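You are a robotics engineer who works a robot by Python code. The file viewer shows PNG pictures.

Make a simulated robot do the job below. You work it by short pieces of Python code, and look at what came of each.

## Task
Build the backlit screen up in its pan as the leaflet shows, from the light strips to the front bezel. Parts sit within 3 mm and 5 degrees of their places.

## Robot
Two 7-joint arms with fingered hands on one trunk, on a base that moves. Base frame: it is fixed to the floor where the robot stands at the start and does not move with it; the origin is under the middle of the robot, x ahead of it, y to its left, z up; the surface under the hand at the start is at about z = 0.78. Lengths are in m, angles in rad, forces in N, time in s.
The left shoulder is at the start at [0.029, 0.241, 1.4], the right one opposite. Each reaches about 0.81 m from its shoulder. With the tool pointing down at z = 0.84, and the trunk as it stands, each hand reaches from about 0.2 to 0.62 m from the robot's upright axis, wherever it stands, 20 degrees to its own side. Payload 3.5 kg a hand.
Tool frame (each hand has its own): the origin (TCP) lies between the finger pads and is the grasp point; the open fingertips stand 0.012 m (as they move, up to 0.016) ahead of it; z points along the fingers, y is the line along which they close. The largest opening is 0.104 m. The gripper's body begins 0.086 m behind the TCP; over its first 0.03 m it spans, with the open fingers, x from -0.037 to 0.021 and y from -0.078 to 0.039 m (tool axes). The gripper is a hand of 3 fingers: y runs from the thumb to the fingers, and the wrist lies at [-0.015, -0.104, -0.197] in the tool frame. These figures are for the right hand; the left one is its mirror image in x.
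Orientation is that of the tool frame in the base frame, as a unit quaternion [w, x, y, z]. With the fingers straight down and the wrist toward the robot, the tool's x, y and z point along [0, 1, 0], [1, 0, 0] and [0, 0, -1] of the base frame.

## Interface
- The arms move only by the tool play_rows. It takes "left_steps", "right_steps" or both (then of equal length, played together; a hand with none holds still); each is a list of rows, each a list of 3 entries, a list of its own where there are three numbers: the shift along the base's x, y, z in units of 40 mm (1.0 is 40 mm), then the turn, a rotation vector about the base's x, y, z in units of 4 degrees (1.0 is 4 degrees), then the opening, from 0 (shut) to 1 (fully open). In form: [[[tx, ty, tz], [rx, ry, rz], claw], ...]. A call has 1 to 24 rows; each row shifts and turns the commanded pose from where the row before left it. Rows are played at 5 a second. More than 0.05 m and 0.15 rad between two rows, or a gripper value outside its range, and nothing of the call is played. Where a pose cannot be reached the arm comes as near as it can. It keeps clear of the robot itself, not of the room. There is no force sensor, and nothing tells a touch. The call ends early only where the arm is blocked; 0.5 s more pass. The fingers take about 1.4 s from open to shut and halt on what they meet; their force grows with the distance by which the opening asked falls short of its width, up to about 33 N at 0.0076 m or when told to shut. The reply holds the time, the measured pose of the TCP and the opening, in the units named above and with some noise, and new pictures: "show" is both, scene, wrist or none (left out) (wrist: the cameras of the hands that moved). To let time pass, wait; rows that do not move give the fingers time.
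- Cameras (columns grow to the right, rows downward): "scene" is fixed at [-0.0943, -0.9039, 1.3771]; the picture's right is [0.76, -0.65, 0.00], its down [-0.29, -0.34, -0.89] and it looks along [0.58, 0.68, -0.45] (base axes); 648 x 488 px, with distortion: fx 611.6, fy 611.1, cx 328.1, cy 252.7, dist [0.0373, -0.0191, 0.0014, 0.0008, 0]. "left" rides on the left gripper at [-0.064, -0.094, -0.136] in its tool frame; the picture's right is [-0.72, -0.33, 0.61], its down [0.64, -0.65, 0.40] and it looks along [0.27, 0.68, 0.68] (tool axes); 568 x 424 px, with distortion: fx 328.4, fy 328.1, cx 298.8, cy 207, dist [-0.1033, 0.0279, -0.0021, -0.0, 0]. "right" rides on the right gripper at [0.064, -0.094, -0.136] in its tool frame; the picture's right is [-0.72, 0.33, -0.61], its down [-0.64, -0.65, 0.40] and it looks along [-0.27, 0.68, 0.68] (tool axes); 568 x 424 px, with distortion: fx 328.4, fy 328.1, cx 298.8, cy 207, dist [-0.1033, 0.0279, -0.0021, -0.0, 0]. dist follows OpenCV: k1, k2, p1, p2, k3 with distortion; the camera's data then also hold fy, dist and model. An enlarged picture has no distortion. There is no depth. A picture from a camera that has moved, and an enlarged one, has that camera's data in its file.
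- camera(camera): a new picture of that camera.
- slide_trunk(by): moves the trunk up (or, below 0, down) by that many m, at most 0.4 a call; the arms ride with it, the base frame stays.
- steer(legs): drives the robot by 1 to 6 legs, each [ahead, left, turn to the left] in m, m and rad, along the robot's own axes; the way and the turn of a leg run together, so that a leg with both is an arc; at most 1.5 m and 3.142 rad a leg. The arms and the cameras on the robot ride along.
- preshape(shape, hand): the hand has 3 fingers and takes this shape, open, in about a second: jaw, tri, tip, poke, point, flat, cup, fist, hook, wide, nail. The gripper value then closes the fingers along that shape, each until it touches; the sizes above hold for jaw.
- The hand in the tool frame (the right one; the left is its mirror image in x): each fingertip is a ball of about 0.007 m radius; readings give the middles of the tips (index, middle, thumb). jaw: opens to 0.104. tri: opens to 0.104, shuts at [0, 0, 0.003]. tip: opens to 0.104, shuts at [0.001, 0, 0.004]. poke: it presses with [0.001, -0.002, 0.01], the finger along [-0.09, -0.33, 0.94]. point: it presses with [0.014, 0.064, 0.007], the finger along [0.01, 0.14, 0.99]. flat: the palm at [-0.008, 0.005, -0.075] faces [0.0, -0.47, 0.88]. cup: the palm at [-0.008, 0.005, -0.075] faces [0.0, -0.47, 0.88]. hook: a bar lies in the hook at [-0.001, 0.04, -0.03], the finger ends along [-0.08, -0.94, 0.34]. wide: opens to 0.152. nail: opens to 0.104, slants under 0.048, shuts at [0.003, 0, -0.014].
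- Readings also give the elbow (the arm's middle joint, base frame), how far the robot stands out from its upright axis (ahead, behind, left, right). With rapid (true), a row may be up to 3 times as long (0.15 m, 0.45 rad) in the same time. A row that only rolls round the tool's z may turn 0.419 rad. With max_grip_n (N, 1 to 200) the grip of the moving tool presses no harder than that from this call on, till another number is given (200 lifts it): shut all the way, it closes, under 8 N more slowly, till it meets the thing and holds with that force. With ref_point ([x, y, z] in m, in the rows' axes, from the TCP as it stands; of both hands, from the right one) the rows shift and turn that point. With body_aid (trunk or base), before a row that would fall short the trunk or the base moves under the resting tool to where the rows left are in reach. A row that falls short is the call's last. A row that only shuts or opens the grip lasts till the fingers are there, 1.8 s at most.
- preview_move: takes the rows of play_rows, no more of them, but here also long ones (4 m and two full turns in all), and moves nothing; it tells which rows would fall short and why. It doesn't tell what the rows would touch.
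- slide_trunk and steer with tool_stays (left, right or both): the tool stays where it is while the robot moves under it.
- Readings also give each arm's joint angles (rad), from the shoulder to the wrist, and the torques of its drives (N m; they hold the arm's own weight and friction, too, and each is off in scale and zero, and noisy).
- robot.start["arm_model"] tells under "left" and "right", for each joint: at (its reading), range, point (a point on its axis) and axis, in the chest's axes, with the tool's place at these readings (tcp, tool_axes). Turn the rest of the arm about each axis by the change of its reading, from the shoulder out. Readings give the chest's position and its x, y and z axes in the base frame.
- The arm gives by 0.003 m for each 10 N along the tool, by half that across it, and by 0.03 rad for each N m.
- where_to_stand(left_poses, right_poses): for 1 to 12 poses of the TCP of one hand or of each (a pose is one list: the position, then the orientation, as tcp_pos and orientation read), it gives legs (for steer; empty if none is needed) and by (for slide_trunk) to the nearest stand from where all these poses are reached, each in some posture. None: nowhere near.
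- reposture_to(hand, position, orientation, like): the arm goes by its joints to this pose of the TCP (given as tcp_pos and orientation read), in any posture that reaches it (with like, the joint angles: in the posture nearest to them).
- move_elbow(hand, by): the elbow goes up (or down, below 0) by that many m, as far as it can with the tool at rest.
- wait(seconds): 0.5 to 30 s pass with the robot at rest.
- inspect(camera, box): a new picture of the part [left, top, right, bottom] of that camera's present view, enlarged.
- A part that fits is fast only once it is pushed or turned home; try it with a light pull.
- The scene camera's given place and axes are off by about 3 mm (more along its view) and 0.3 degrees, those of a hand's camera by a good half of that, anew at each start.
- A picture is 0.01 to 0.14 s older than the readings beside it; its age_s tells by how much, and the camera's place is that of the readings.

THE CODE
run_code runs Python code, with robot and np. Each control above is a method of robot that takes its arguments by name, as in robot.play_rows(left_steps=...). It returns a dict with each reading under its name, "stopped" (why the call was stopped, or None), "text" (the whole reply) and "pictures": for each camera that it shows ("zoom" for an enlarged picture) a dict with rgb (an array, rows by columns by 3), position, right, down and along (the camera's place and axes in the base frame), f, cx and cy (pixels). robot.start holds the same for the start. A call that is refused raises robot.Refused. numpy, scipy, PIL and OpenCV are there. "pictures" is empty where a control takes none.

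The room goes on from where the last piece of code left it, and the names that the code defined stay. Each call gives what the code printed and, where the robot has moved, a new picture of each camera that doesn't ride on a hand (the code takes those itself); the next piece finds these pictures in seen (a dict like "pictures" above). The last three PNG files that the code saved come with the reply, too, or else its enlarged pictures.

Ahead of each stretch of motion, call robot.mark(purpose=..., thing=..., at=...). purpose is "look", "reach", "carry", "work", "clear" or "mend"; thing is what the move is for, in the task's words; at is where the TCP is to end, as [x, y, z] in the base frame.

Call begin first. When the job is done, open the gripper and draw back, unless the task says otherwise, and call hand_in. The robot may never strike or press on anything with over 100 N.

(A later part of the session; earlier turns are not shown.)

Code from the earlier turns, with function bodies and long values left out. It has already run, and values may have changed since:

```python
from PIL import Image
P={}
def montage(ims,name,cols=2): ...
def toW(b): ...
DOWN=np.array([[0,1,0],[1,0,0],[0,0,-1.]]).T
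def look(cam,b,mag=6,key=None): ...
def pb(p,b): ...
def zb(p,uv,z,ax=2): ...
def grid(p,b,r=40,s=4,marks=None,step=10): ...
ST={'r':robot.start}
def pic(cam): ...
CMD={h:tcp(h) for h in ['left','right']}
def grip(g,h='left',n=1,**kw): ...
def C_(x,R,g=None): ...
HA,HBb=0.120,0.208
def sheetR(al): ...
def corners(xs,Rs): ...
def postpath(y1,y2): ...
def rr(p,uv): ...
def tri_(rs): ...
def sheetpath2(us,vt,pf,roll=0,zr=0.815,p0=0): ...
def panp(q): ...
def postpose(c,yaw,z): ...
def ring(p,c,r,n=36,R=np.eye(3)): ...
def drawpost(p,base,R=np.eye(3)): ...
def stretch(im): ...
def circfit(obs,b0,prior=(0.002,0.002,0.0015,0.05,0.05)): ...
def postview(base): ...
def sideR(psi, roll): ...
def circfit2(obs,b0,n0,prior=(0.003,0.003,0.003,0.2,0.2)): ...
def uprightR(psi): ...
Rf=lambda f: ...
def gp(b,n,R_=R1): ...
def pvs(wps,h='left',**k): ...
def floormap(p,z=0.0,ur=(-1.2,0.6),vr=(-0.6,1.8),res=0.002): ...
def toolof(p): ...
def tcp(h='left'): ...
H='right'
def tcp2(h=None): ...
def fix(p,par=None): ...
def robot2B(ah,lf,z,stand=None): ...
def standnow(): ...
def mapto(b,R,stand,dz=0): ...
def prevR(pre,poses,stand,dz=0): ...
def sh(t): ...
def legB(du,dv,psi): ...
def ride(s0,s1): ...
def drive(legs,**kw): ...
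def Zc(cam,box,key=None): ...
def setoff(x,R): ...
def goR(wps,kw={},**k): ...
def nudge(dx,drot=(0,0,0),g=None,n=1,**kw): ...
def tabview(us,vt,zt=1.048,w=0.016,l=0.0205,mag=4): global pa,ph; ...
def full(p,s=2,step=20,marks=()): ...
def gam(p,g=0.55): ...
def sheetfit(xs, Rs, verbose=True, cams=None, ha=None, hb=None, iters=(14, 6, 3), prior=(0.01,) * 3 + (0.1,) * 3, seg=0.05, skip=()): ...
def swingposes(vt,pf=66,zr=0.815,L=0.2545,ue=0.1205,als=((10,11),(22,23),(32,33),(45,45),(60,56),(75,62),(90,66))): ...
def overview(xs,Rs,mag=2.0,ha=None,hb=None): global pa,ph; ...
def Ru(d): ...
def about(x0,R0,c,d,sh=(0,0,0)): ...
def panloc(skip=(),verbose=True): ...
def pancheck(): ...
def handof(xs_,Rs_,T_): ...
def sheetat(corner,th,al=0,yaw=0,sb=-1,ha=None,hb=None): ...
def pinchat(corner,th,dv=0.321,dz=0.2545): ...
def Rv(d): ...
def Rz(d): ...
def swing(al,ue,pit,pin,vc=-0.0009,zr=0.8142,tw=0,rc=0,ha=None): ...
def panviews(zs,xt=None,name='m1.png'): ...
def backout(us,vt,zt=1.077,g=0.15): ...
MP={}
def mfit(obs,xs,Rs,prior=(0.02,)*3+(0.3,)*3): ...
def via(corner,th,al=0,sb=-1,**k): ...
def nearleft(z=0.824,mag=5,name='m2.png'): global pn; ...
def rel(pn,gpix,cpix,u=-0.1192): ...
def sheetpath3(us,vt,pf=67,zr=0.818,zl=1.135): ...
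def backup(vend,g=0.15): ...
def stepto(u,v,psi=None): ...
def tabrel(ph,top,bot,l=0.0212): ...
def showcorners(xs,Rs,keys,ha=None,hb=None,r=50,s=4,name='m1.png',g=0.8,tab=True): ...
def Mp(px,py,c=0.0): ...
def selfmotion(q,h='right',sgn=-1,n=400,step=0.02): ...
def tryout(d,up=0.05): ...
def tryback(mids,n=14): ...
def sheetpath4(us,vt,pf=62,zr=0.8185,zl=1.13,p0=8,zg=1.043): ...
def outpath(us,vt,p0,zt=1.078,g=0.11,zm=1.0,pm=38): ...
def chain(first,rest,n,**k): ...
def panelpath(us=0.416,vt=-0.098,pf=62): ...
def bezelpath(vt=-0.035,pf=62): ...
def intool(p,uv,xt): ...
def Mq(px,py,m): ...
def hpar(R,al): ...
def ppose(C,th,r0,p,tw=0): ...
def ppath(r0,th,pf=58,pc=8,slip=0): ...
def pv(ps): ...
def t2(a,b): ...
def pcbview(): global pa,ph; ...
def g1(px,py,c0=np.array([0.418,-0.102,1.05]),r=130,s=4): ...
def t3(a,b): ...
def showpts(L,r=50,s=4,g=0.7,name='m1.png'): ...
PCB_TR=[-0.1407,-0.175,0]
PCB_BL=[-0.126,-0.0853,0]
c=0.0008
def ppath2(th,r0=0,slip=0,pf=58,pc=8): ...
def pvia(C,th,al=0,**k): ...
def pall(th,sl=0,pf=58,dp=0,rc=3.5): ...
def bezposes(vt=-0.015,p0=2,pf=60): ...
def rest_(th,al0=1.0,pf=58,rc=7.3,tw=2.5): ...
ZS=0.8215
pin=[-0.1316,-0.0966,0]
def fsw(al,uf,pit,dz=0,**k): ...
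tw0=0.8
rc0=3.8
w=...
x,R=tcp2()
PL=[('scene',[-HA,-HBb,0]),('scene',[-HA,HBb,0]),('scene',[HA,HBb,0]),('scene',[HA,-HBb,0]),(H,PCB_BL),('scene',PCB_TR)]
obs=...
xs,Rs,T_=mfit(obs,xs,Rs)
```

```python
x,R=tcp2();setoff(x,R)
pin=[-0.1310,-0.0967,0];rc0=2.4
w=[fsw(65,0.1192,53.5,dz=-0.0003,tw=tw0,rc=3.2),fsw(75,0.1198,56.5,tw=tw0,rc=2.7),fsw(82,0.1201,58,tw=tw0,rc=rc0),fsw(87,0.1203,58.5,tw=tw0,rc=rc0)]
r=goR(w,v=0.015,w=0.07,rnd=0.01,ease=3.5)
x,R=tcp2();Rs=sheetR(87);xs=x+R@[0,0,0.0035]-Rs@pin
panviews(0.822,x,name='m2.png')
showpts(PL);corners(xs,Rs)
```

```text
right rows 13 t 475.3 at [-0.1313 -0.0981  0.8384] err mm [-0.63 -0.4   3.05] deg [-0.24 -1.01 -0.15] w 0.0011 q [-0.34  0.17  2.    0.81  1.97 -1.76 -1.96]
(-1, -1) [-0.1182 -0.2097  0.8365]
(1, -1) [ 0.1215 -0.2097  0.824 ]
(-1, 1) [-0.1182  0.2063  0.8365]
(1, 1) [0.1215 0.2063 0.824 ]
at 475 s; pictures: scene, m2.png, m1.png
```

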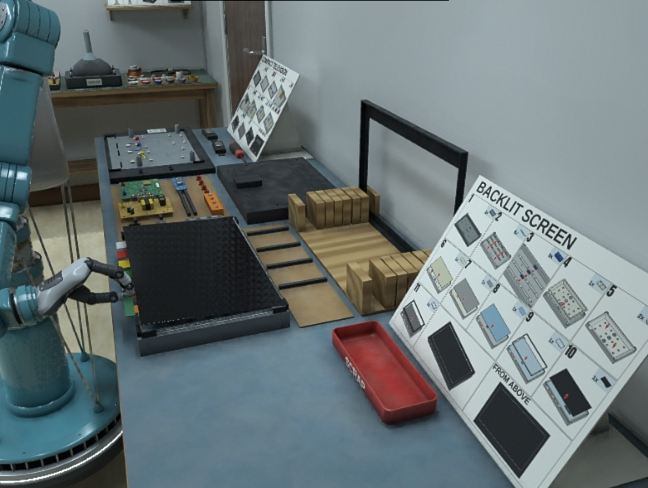

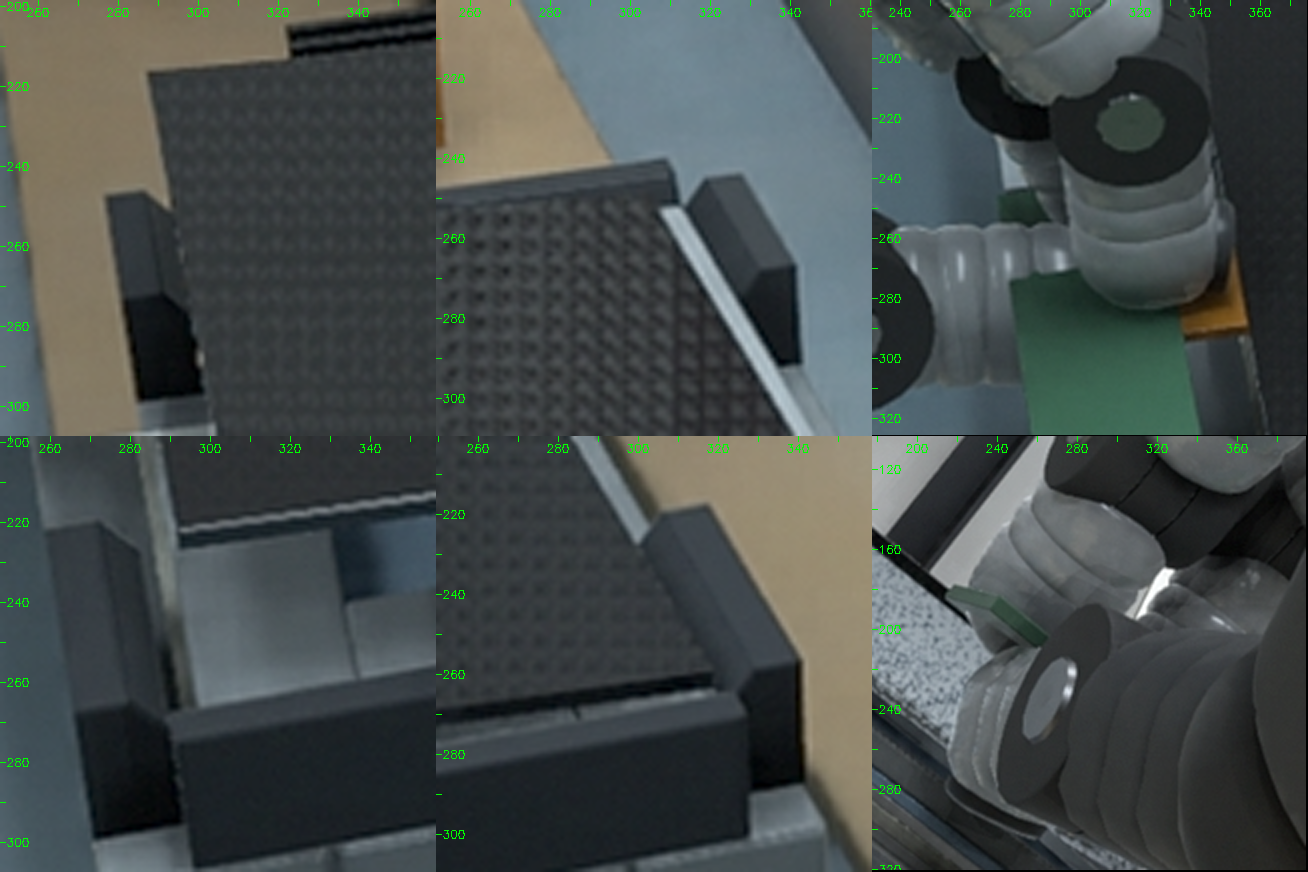

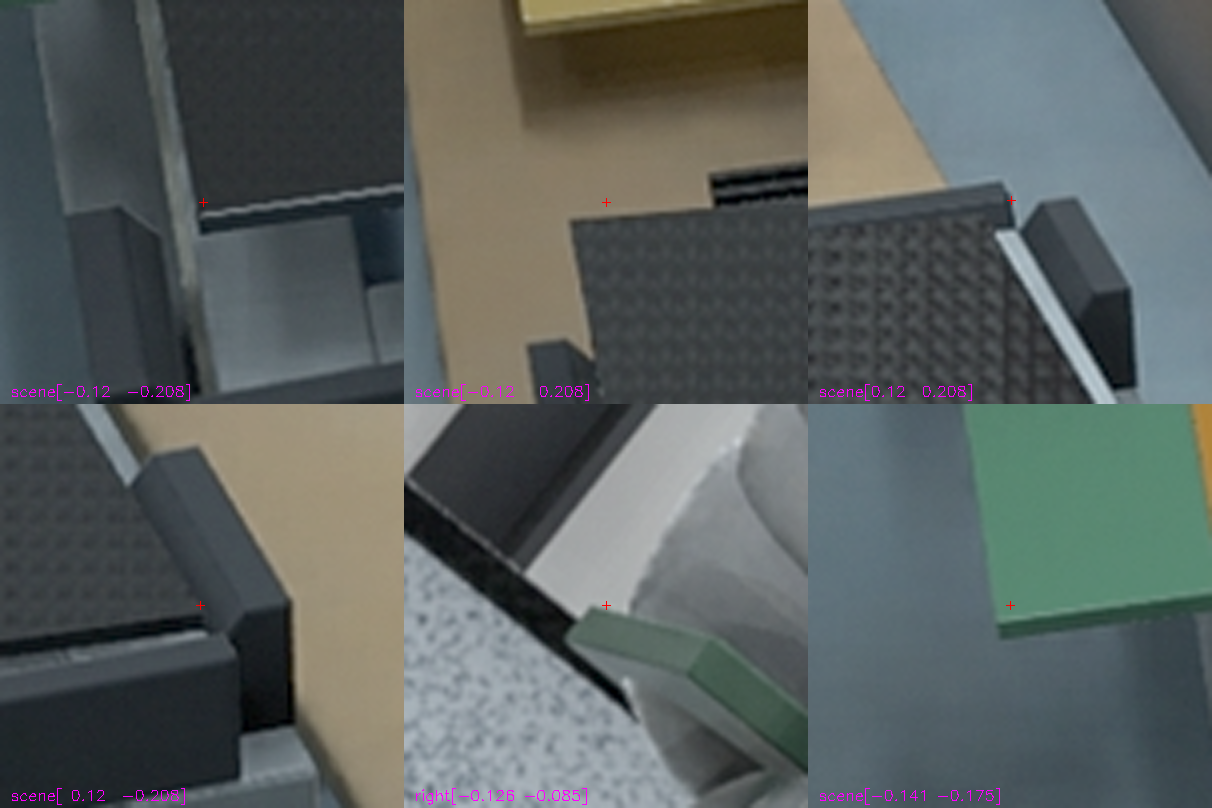

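```python
obs=[Mp(199,217,c),Mp(201,233,-c),Mp(570,221,c),Mp(989,218,c),Mp(207,612,c),Mp(207,628,-c),Mp(567,638,-c),Mp(590,607,c),Mq(689,673,[-0.1407,-0.0853,-c]),Mp(999,624,c)]
xs,Rs,T_=mfit(obs,xs,Rs);print(hpar(R,87))
print('far left top',zb(MP['k'][2][1],Mp(989,218)[1],0.8231),'frame',zb(MP['k'][2][1],Mp(1016,229)[1],0.8215),'far right top',zb(MP['k'][3][1],Mp(207,612)[1],0.8231))
print(ST['r']['right_joint torques'])
```

```text
fit res mm [0.67 0.45 0.9  0.54 0.89 0.95 0.73 0.55 0.71 0.99]
sheet [ 0.0003 -0.0008  0.8282] (np.float64(86.81), array([-0.08, -0.  ,  0.35])) pinch in sheet mm [-130.4  -96.8    1.5] turn in hand [ -2.25 -27.22  -1.33]
(-1, -1) [-0.1182 -0.2095  0.8352]
(1, -1) [ 0.1214 -0.2081  0.8218]
(-1, 1) [-0.1208  0.2065  0.8346]
(1, 1) [0.1188 0.2079 0.8212]
[59.563   0.9502  2.3927]
far left top [0.1188 0.2048 0.8231] frame [0.1214 0.205  0.8215] far right top [ 0.1221 -0.2092  0.8231]
[-6.75, 4.98, 0.75, 4.2, 0.19, -0.18, 0.23]
at 475 s; pictures: none, as the robot has not moved
```

```python
x,R=tcp2();setoff(x,R)
Pn=x+R@[0,0,0.0035];Rn=Rz(-1.6)@R
r=goR([C_(Pn+[0.0002,0.0006,-0.0133]-Rn@[0,0,0.0035],Rn)],n=6,ease=2.5)
x,R=tcp2();print(x,ST['r']['right_joint torques'])
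panviews(0.822,x,name='m1.png')
```

```text
right rows 6 t 477.4 at [-0.1339 -0.0975  0.8244] err mm [-3.38 -0.46  2.35] deg [-0.23 -1.08  0.1 ] w 0.0013 q [-0.34  0.18  2.    0.74  1.96 -1.76 -2.03]
[-0.1337 -0.0973  0.8249] [-7.4, 5.24, 0.89, 2.98, -0.18, 0.19, 0.04]
at 477 s; pictures: scene, m1.png
```

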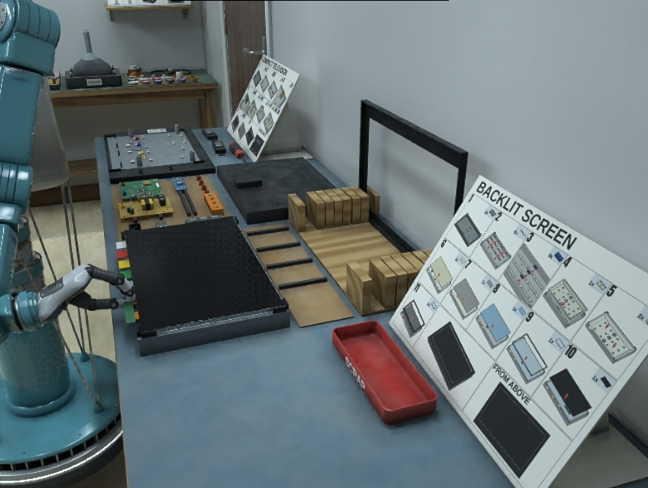

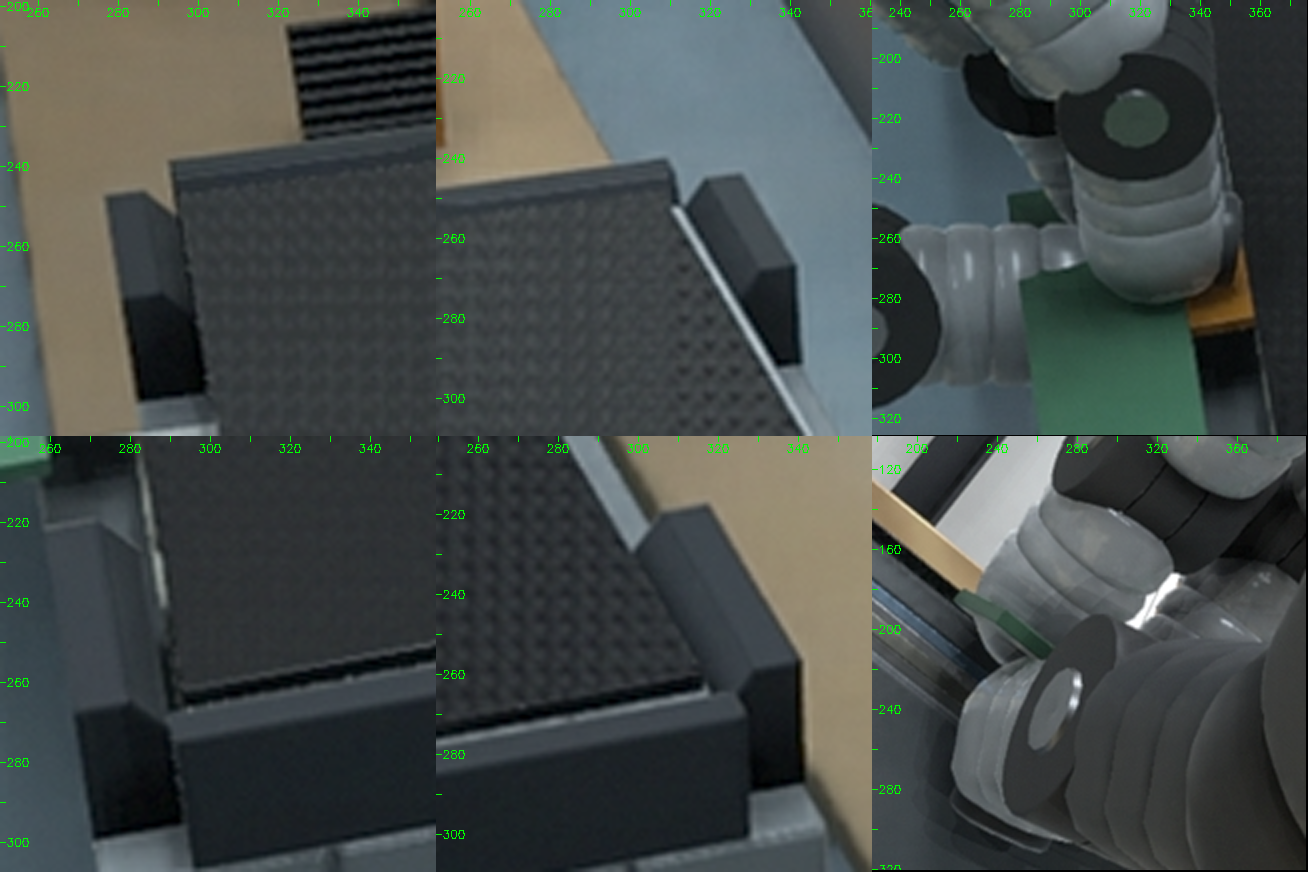

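```python
robot.mark(purpose='clear',thing='panel',at=list(toW(x+[-0.03,0,0])))
r=grip(0.13,h=H)
x,R=tcp2();print(ST['r']['right_fingertips'])
panviews(0.822,x,name='m2.png')
x0,R0=CMD[H]
print(pvs([(x0+[-0.030,0,0.0],R0,0.13)],h=H,v=0.012))
r=goR([(x0+[-0.030,0,0.0],R0,0.13)],v=0.012,ease=1.5)
panviews(0.822,None,name='m1.png')
```

```text
right rows 1 t 479.4 at [-0.1343 -0.0972  0.8237] err mm [-3.77 -0.25  1.6 ] deg [ 0.09 -0.15  0.12] w 0.0148 q [-0.34  0.17  2.    0.76  1.96 -1.75 -2.01]
[[0.0061, 0.0137, 0.0041], [-0.011, 0.0138, 0.004], [-0.0001, -0.0148, 0.0031]]
(5, 'every row is in reach')
right rows 4 t 480.7 at [-0.1646 -0.0976  0.8238] err mm [-4.05 -0.61  1.7 ] deg [ 0.11 -0.08  0.07] w 0.0148 q [-0.4   0.18  2.02  0.66  1.98 -1.81 -2.06]
at 481 s; pictures: scene, m2.png, m1.png
```

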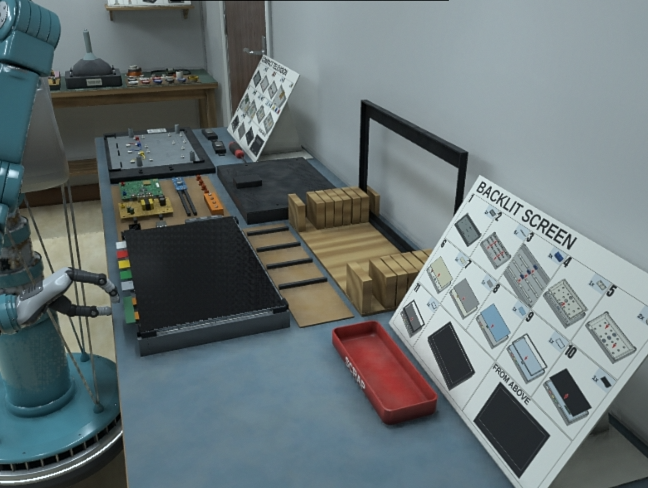

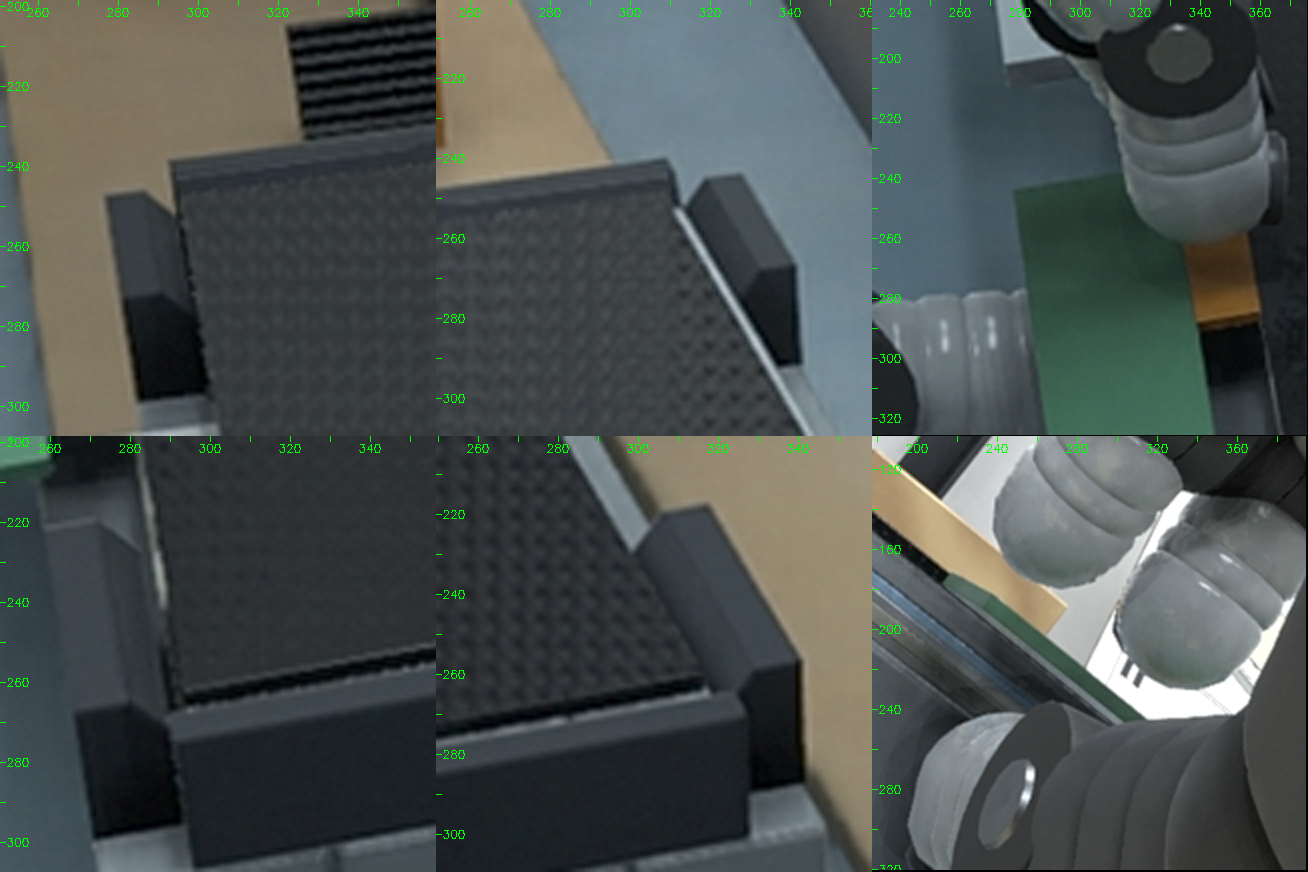

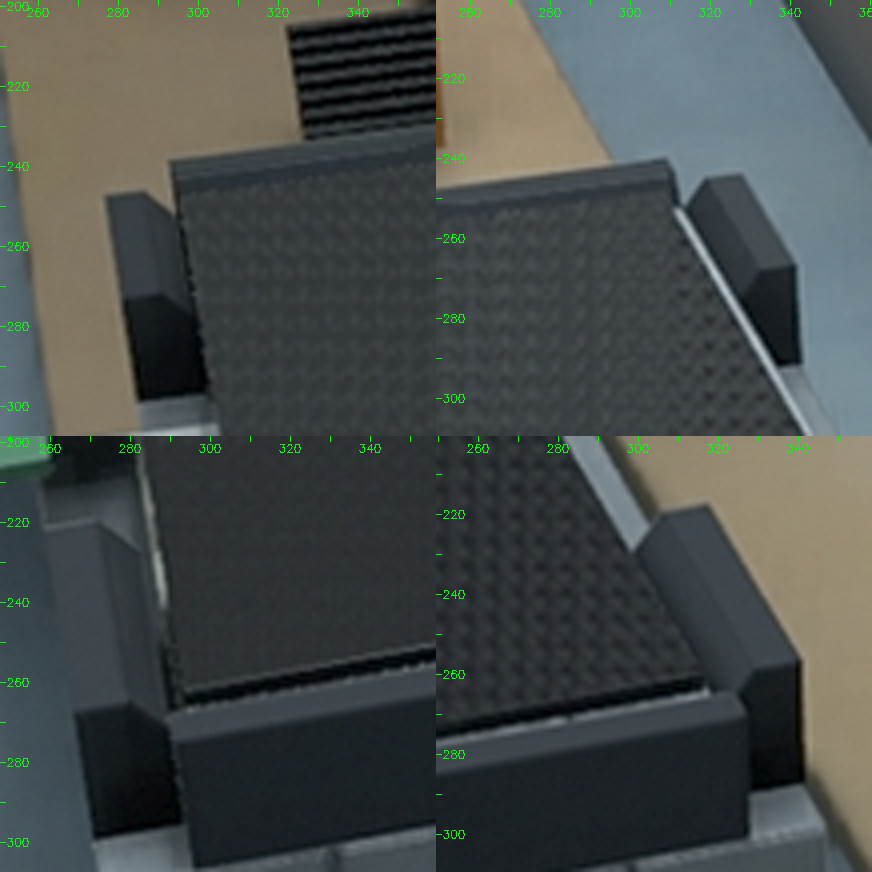

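```python
ims=[]
BZ=[[0.445,0.22,1.066],[0.445,-0.22,1.066],[0.445,0.21,1.03],[0.445,0.19,0.80],[0.445,0.0,0.795],[0.445,0.0,1.055]]
for i,m in enumerate(BZ):
    m=np.array(m);p=look('scene',m,key=('bz',i));ims.append(grid(gam(p,0.5),m,70,3,marks=[],step=20))
montage(ims,'m1.png',cols=3)
p=look('scene',np.array([0.44,0,0.92]),mag=2.6,key='bzall');Image.fromarray(full(gam(p,0.6))).save('m2.png')
```

```text
at 481 s; pictures: m1.png, m2.png
```

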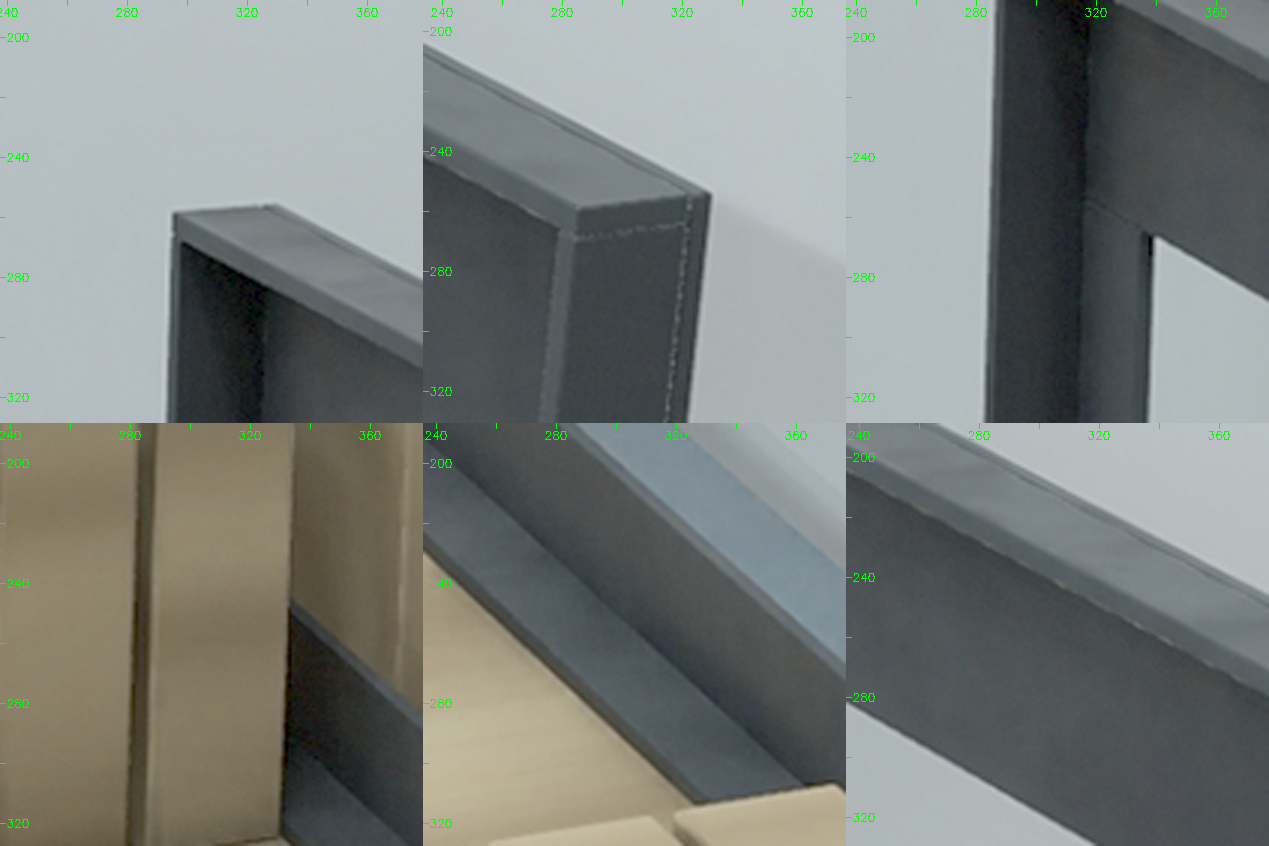

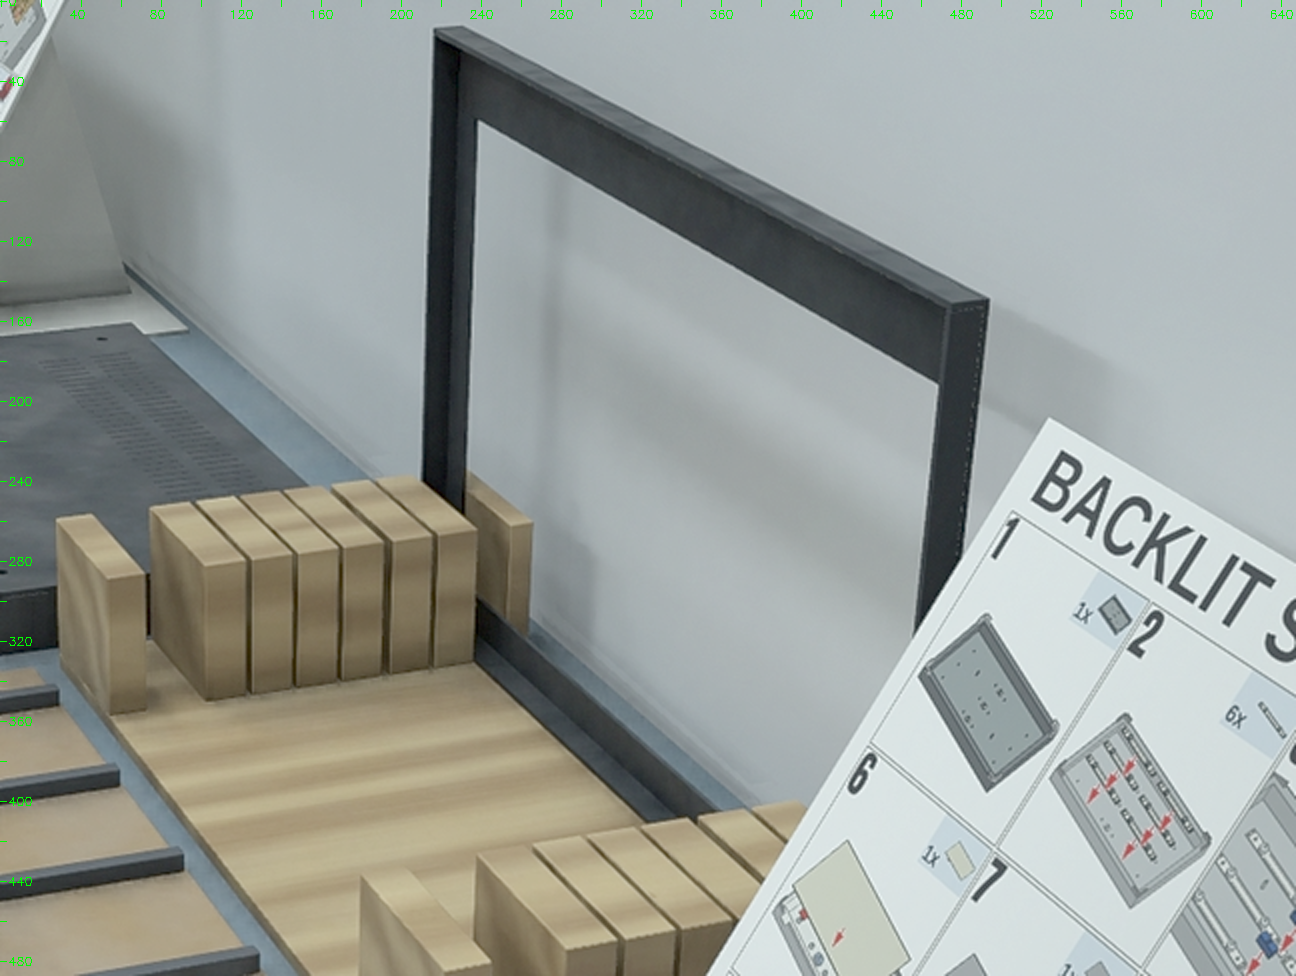

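```python
def bzp(px,py):
    i=int(py//423)*3+int(px//423);p=P[('bz',i)];return p,np.round(pb(p,np.array(BZ[i])))+(np.array([px%423,py%423])+0.5)/3-0.5-70
for nm,px,u in(('TR front',(578,208),0.4394),('TR front low',(577,240),0.4394),('TR inner',(560,232),0.4394),('TL front',(173,212),0.4394),('TL inner',(181,241),0.4394),('win TL front',(1145,231),0.4514),('bot skirt',(500,617),0.4394),('bot skirt low',(500,627),0.4394),('bot inner',(600,601),0.4514),('bot win',(700,551),0.4514),('top mid',(1050,530),0.4394),('chin edge',(950,762),0.4514)):
    print(nm,zb(*bzp(*px),u,ax=0))
for nm,px in(('TR front',(578,208)),('TR seam',(690,196)),('TR back',(712,194)),('TL front',(173,212)),('TL back',(277,205))):
    print(nm,zb(*bzp(*px),1.066))
```

```text
TR front [ 0.4394 -0.2189  1.0665]
TR front low [ 0.4394 -0.2193  1.0634]
TR inner [ 0.4394 -0.2162  1.0633]
TL front [0.4394 0.2191 1.0664]
TL inner [0.4394 0.2163 1.0633]
win TL front [0.4514 0.1968 1.0299]
bot skirt [0.4394 0.0256 0.7869]
bot skirt low [0.4394 0.0254 0.7856]
bot inner [0.4514 0.0219 0.7888]
bot win [ 0.4514 -0.0038  0.8071]
top mid [ 0.4394 -0.0074  1.069 ]
chin edge [0.4514 0.0372 1.03  ]
TR front [ 0.4403 -0.2175  1.066 ]
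TR seam [ 0.4525 -0.2178  1.066 ]
TR back [ 0.4548 -0.2179  1.066 ]
TL front [0.4401 0.2209 1.066 ]
TL back [0.4544 0.2202 1.066 ]
at 481 s; pictures: none, as the robot has not moved
```

```python
EU,EZ=0.1276,0.8235
def bezK(al,gap=0.001,al1=37):
    a=np.radians(al)
    if al>=al1:
        s=0.012/np.tan(a)+gap/np.sin(a);return np.array([EU+s*np.sin(a),EZ-s*np.cos(a)])
    K1=bezK(al1,gap,al1);a1=np.radians(al1);T=K1-0.012*np.array([np.cos(a1),np.sin(a1)])
    return T+0.012*np.array([np.cos(a),np.sin(a)])
def bezP(al,gap=0.001,vt=0.0,l=0.2725,cc=-0.00475):
    a=np.radians(al);q=bezK(al,gap)+l*np.array([-np.sin(a),np.cos(a)])+cc*np.array([np.cos(a),np.sin(a)]);return np.array([q[0],vt,q[1]])
def hp(P,p,tw=0):
    Rh=Rv(-p)@Rz(tw)@DOWN;return np.array(P)-Rh@[0,0,0.0035],Rh
def bpick(p0=2):return [hp([-0.16,-0.09,0.88],56),hp([-0.03,-0.05,1.0],40),hp([0.2,0,1.10],p0+14),hp([0.4466,0,1.10],p0),hp([0.4466,0,1.0625],p0),hp([0.4466,0,1.147],p0),hp([0.33,0,1.147],p0)]
def bplace(p0=2,pf=60):
    L=[hp([0.23,0,1.145],p0),hp([0.145,0,1.10],p0),hp(bezP(0),p0)]+[hp(bezP(al),p) for al,p in((12,12+p0),(25,25+p0),(37,37),(50,46),(62,52),(75,pf-3),(83,pf-1),(90,pf))]
    L.append((L[-1][0]+[-0.028,0,0],L[-1][1]));return L
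x,R=tcp2();setoff(x,R)
cc_=lambda L:[C_(a,b)[:2] for a,b in L]
print(standnow(),[bezK(a).round(4) for a in(0,20,37,60,90)])
import time;t0=time.time()
for psi in(28,38,48):
    for v in(0.26,0.32,0.38,0.44):
        print(psi,v,[sh(prevR([],cc_(bpick()+bplace()),(u,v,psi),dz)) for u,dz in((-0.35,0),(-0.35,-0.06),(-0.35,0.06))])
print(time.time()-t0)
```

```text
[-0.3979  0.4362 27.6744] [array([0.1406, 0.8022]), array([0.1399, 0.8063]), array([0.1382, 0.8095]), array([0.1346, 0.8195]), array([0.1286, 0.8235])]
28 0.26 ['1:selfm', '1:selfm', '1:selfm']
28 0.32 ['1:selfm', '1:selfm', '1:selfm']
28 0.38 ['12:j4 at', '6:the a', '12:selfm']
28 0.44 ['5:j1, 5', '4:the a', '6:the a']
38 0.26 ['1:selfm', '1:selfm', '1:selfm']
38 0.32 ['1:selfm', '1:selfm', '1:selfm']
38 0.38 ['14:selfm', '1:selfm', '14:selfm']
38 0.44 ['15:selfm', '4:the a', '1:the a']
48 0.26 ['1:selfm', '1:selfm', '1:selfm']
48 0.32 ['1:selfm', '1:selfm', '1:selfm']
48 0.38 ['2:selfm', '1:selfm', '1:j6 at']
48 0.44 ['1:j6 at', '4:the a', '1:the a']
59.50219964981079
at 481 s; pictures: scene
```

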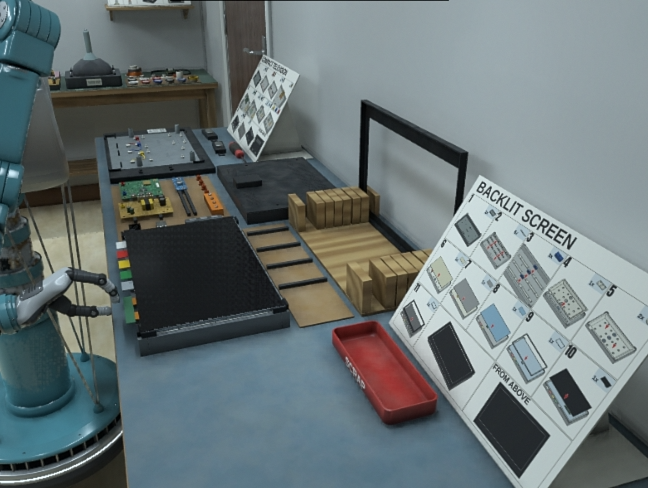

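```python
pre=cc_([hp([-0.16,-0.09,0.88],56),hp([-0.03,-0.06,1.0],40),hp([0.18,-0.02,1.10],14)])
t0=time.time()
print('place')
for psi in(27.7,):
    for v in(0.44,0.47,0.50,0.53):
        print(psi,v,[sh(prevR(pre,cc_(bplace()),(u,v,psi),0)) for u in(-0.35,-0.38,-0.41)])
print('pick')
for v in(0.32,0.35,0.38,0.41):
    print(v,[sh(prevR(pre,cc_(bpick(p0)[3:]),(-0.352,v,27.7),0)) for p0 in(-4,2,6)])
print(time.time()-t0)
```

```text
place
27.7 0.44 ['ok', 'ok', 'ok']
27.7 0.47 ['ok', 'ok', 'ok']
27.7 0.5 ['ok', 'ok', 'ok']
27.7 0.53 ['15:j6 at', 'ok', 'ok']
pick
0.32 ['ok', 'ok', 'ok']
0.35 ['ok', 'ok', 'ok']
0.38 ['4:the a', 'ok', 'ok']
0.41 ['4:the a', 'ok', 'ok']
6.245659112930298
at 481 s; pictures: scene
```

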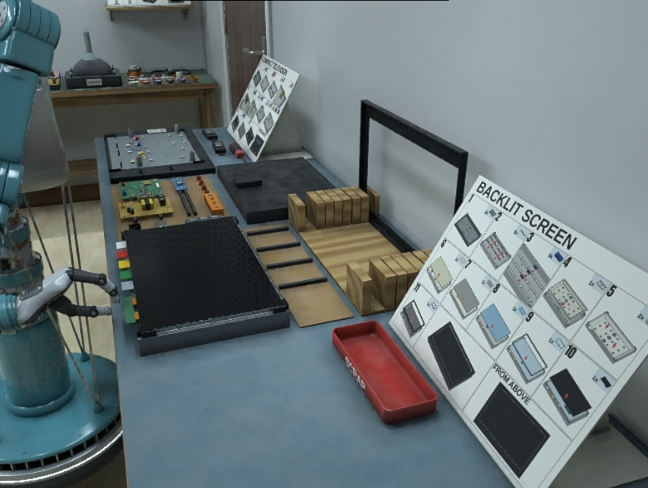

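```python
t0=time.time()
for psi in(24,27.7,32):
  for u in(-0.345,):
    for v in(0.39,0.405,0.42,0.435,0.45):
        print(psi,u,v,[sh(prevR(pre,cc_(bpick(p0)[3:]+bplace(p0)),(u,v,psi),dz)) for p0,dz in((2,0),(-1,0),(2,0.04))])
print(time.time()-t0)
```

```text
24 -0.345 0.39 ['12:j4 at', '6:the a', '12:j4 at']
24 -0.345 0.405 ['12:j4 at', '6:the a', '14:j3, 6']
24 -0.345 0.42 ['6:j5 at', '4:the a', '15:selfm']
24 -0.345 0.435 ['4:the a', '4:the a', '5:the a']
24 -0.345 0.45 ['4:the a', '4:the a', '4:the a']
27.7 -0.345 0.39 ['12:j4 at', '12:j4 at', '13:selfm']
27.7 -0.345 0.405 ['15:selfm', '6:the a', '15:selfm']
27.7 -0.345 0.42 ['16:selfm', '6:j1 at', '16:selfm']
27.7 -0.345 0.435 ['6:the a', '4:the a', 'ok']
27.7 -0.345 0.45 ['4:the a', '4:the a', '4:the a']
32 -0.345 0.39 ['14:selfm', '14:selfm', '14:selfm']
32 -0.345 0.405 ['15:selfm', '15:selfm', '15:selfm']
32 -0.345 0.42 ['15:selfm', '6:the a', '15:selfm']
32 -0.345 0.435 ['17:selfm', '6:the a', 'ok']
32 -0.345 0.45 ['6:the a', '4:the a', 'ok']
36.76238441467285
at 481 s; pictures: scene
```

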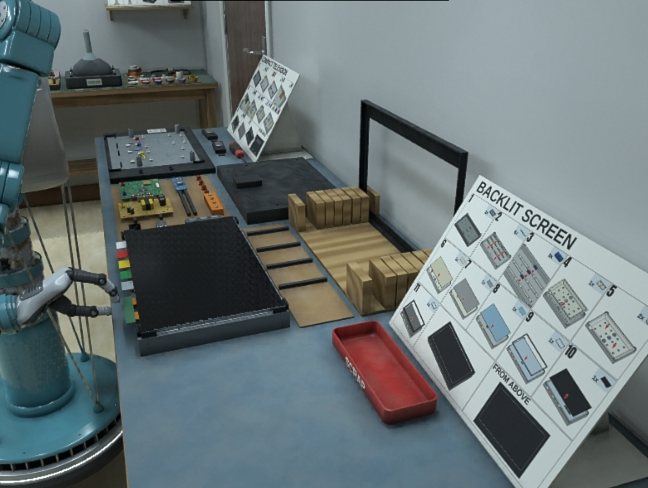

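```python
p=P['bzall']
for uv in((125,263),(188,320),(400,487),(535,632),(750,805)):print(uv,zb(p,np.array(uv)/2,0.779))
p=look('scene',np.array([0.48,0.55,0.79]),key='w1');Image.fromarray(full(gam(p,0.8))).save('m1.png')
p=look('scene',np.array([0.48,0.05,0.80]),key='w2');Image.fromarray(full(gam(p,0.8))).save('m2.png')
p=pic('scene');Image.fromarray(full(p)).save('m3.png')
```

```text
(125, 263) [0.4944 0.848  0.779 ]
(188, 320) [0.4931 0.7169 0.779 ]
(400, 487) [0.5038 0.3968 0.779 ]
(535, 632) [0.4886 0.1892 0.779 ]
(750, 805) [ 0.4961 -0.0158  0.779 ]
at 481 s; pictures: m1.png, m2.png, m3.png
```

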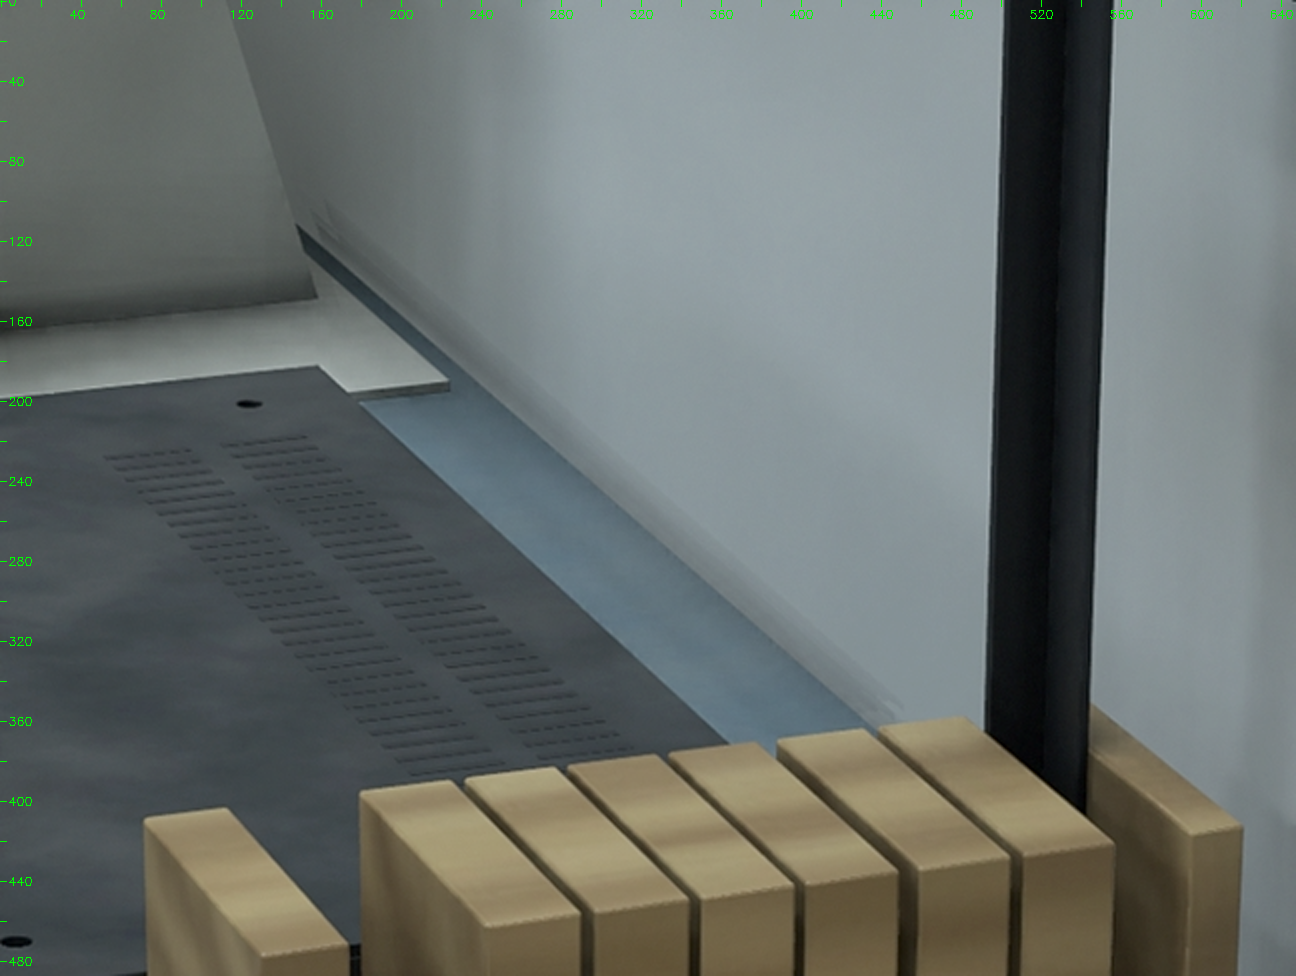

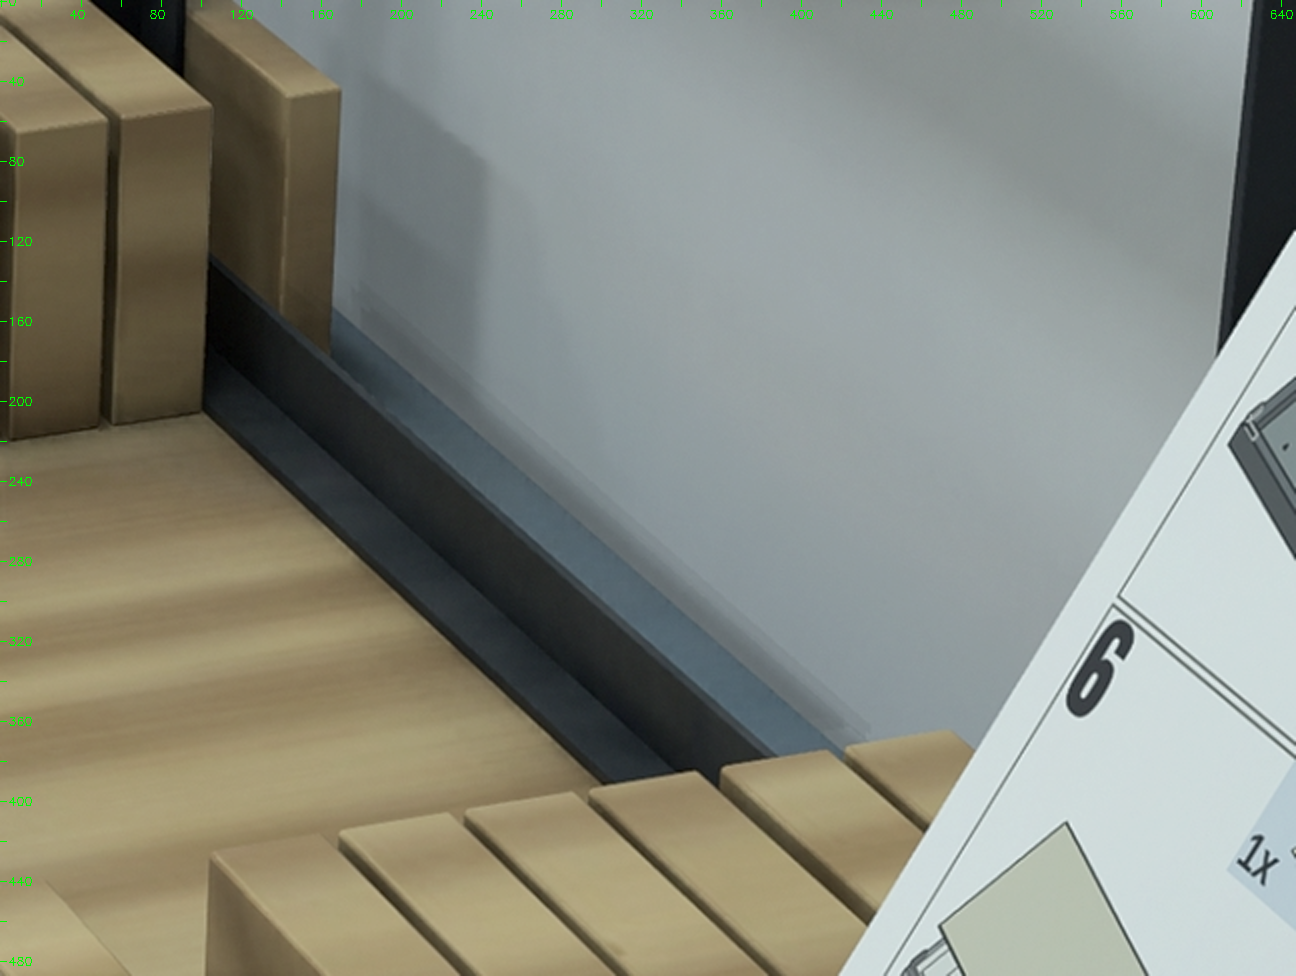

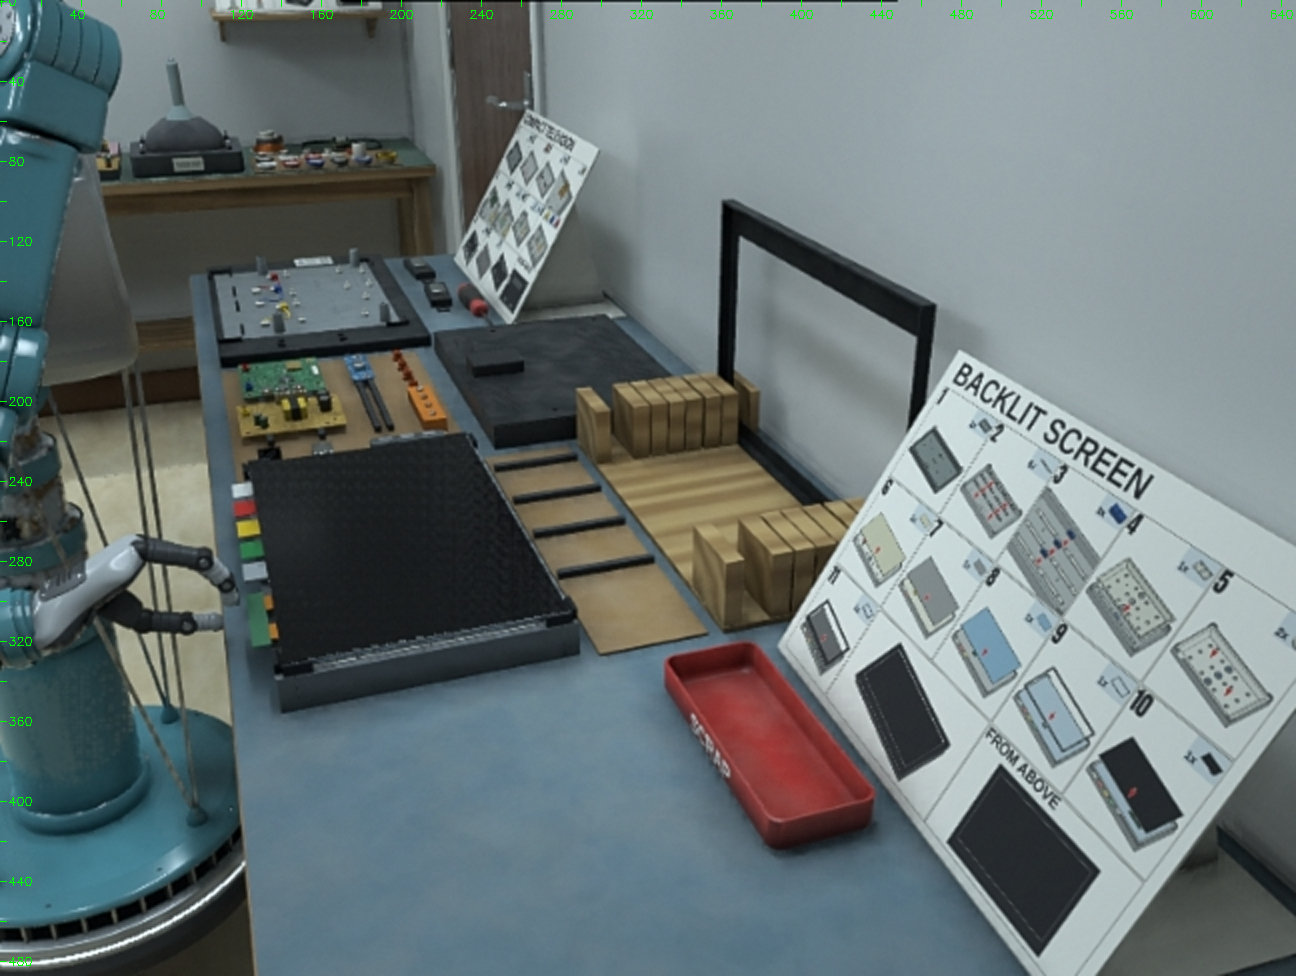

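```python
p=P['w2']
post=zb(p,np.array([340,90])/2,0.855);print('post',post)
for uv in((345,318),(600,528),(830,738)):print('edge',zb(p,np.array(uv)/2,0.779))
im=grid(gam(p,0.6),zb(p,np.array([420,330])/2,0.779),75,6,marks=[pb(p,np.array([post[0],post[1],0.779]))],step=10)
im=np.clip((im.astype(float)-90)*2.6,0,255).astype(np.uint8);Image.fromarray(im).save('m1.png')
```

```text
post [0.4635 0.1444 0.855 ]
edge [0.4943 0.2019 0.779 ]
edge [0.497  0.0868 0.779 ]
edge [ 0.495  -0.0133  0.779 ]
at 481 s; pictures: m1.png
```

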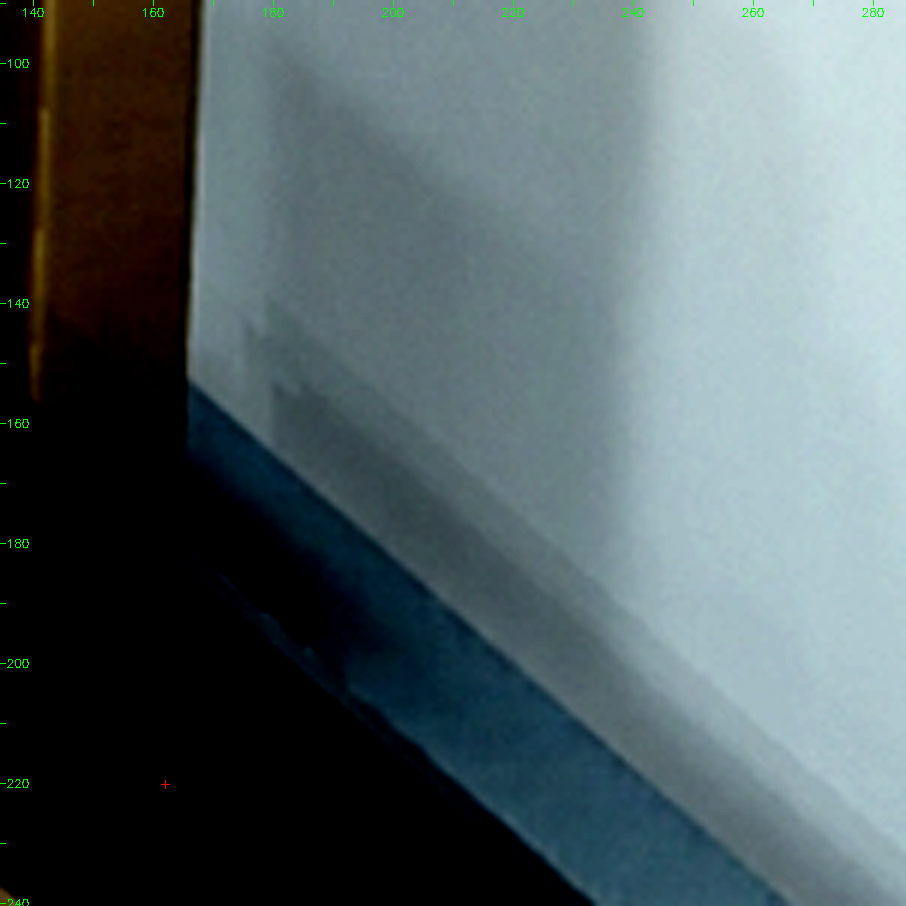

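```python
x,R=tcp2();setoff(x,R);x0,R0=CMD[H]
robot.mark(purpose='reach',thing='front bezel',at=list(toW([0.4465,0.0,1.066])))
w=[(x0+[0.002,0,0.05],Rv(-56)@DOWN,0.14),C_([-0.03,-0.04,1.0],Rv(-38)@DOWN,0.2),C_([0.15,0.03,1.09],Rv(-16)@DOWN,0.22),C_([0.30,0.071,1.105],Rv(-6)@DOWN,0.22)]
print(pvs(w,h=H,v=0.04))
r=goR(w,v=0.04,rnd=0.04)
r=stepto(-0.353,0.365)
x,R=tcp2();setoff(x,R)
w=[C_([0.40,0.0,1.105],Rv(-3)@DOWN,0.22),C_([0.444,0.0,1.088],Rv(-2)@DOWN,0.22)]
print(pvs(w,h=H,v=0.025))
```

```text
(18, 'every row is in reach')
right rows 18 t 484.8 at [0.3024 0.0717 1.1049] err mm [-1.78 -0.52  1.89] deg [-0.13 -0.27 -0.08] w 0.0224 q [ 0.44  1.07  0.45  1.54  0.78 -1.53  0.13]
stand [-0.3528  0.3664 27.6744] 486.1 [0.495, 0.288, 0.584, 0.691]
hand [0.3473 0.0005 1.1059] [-0.15 -6.25 -0.11]
(6, 'every row is in reach')
at 486 s; pictures: scene
```

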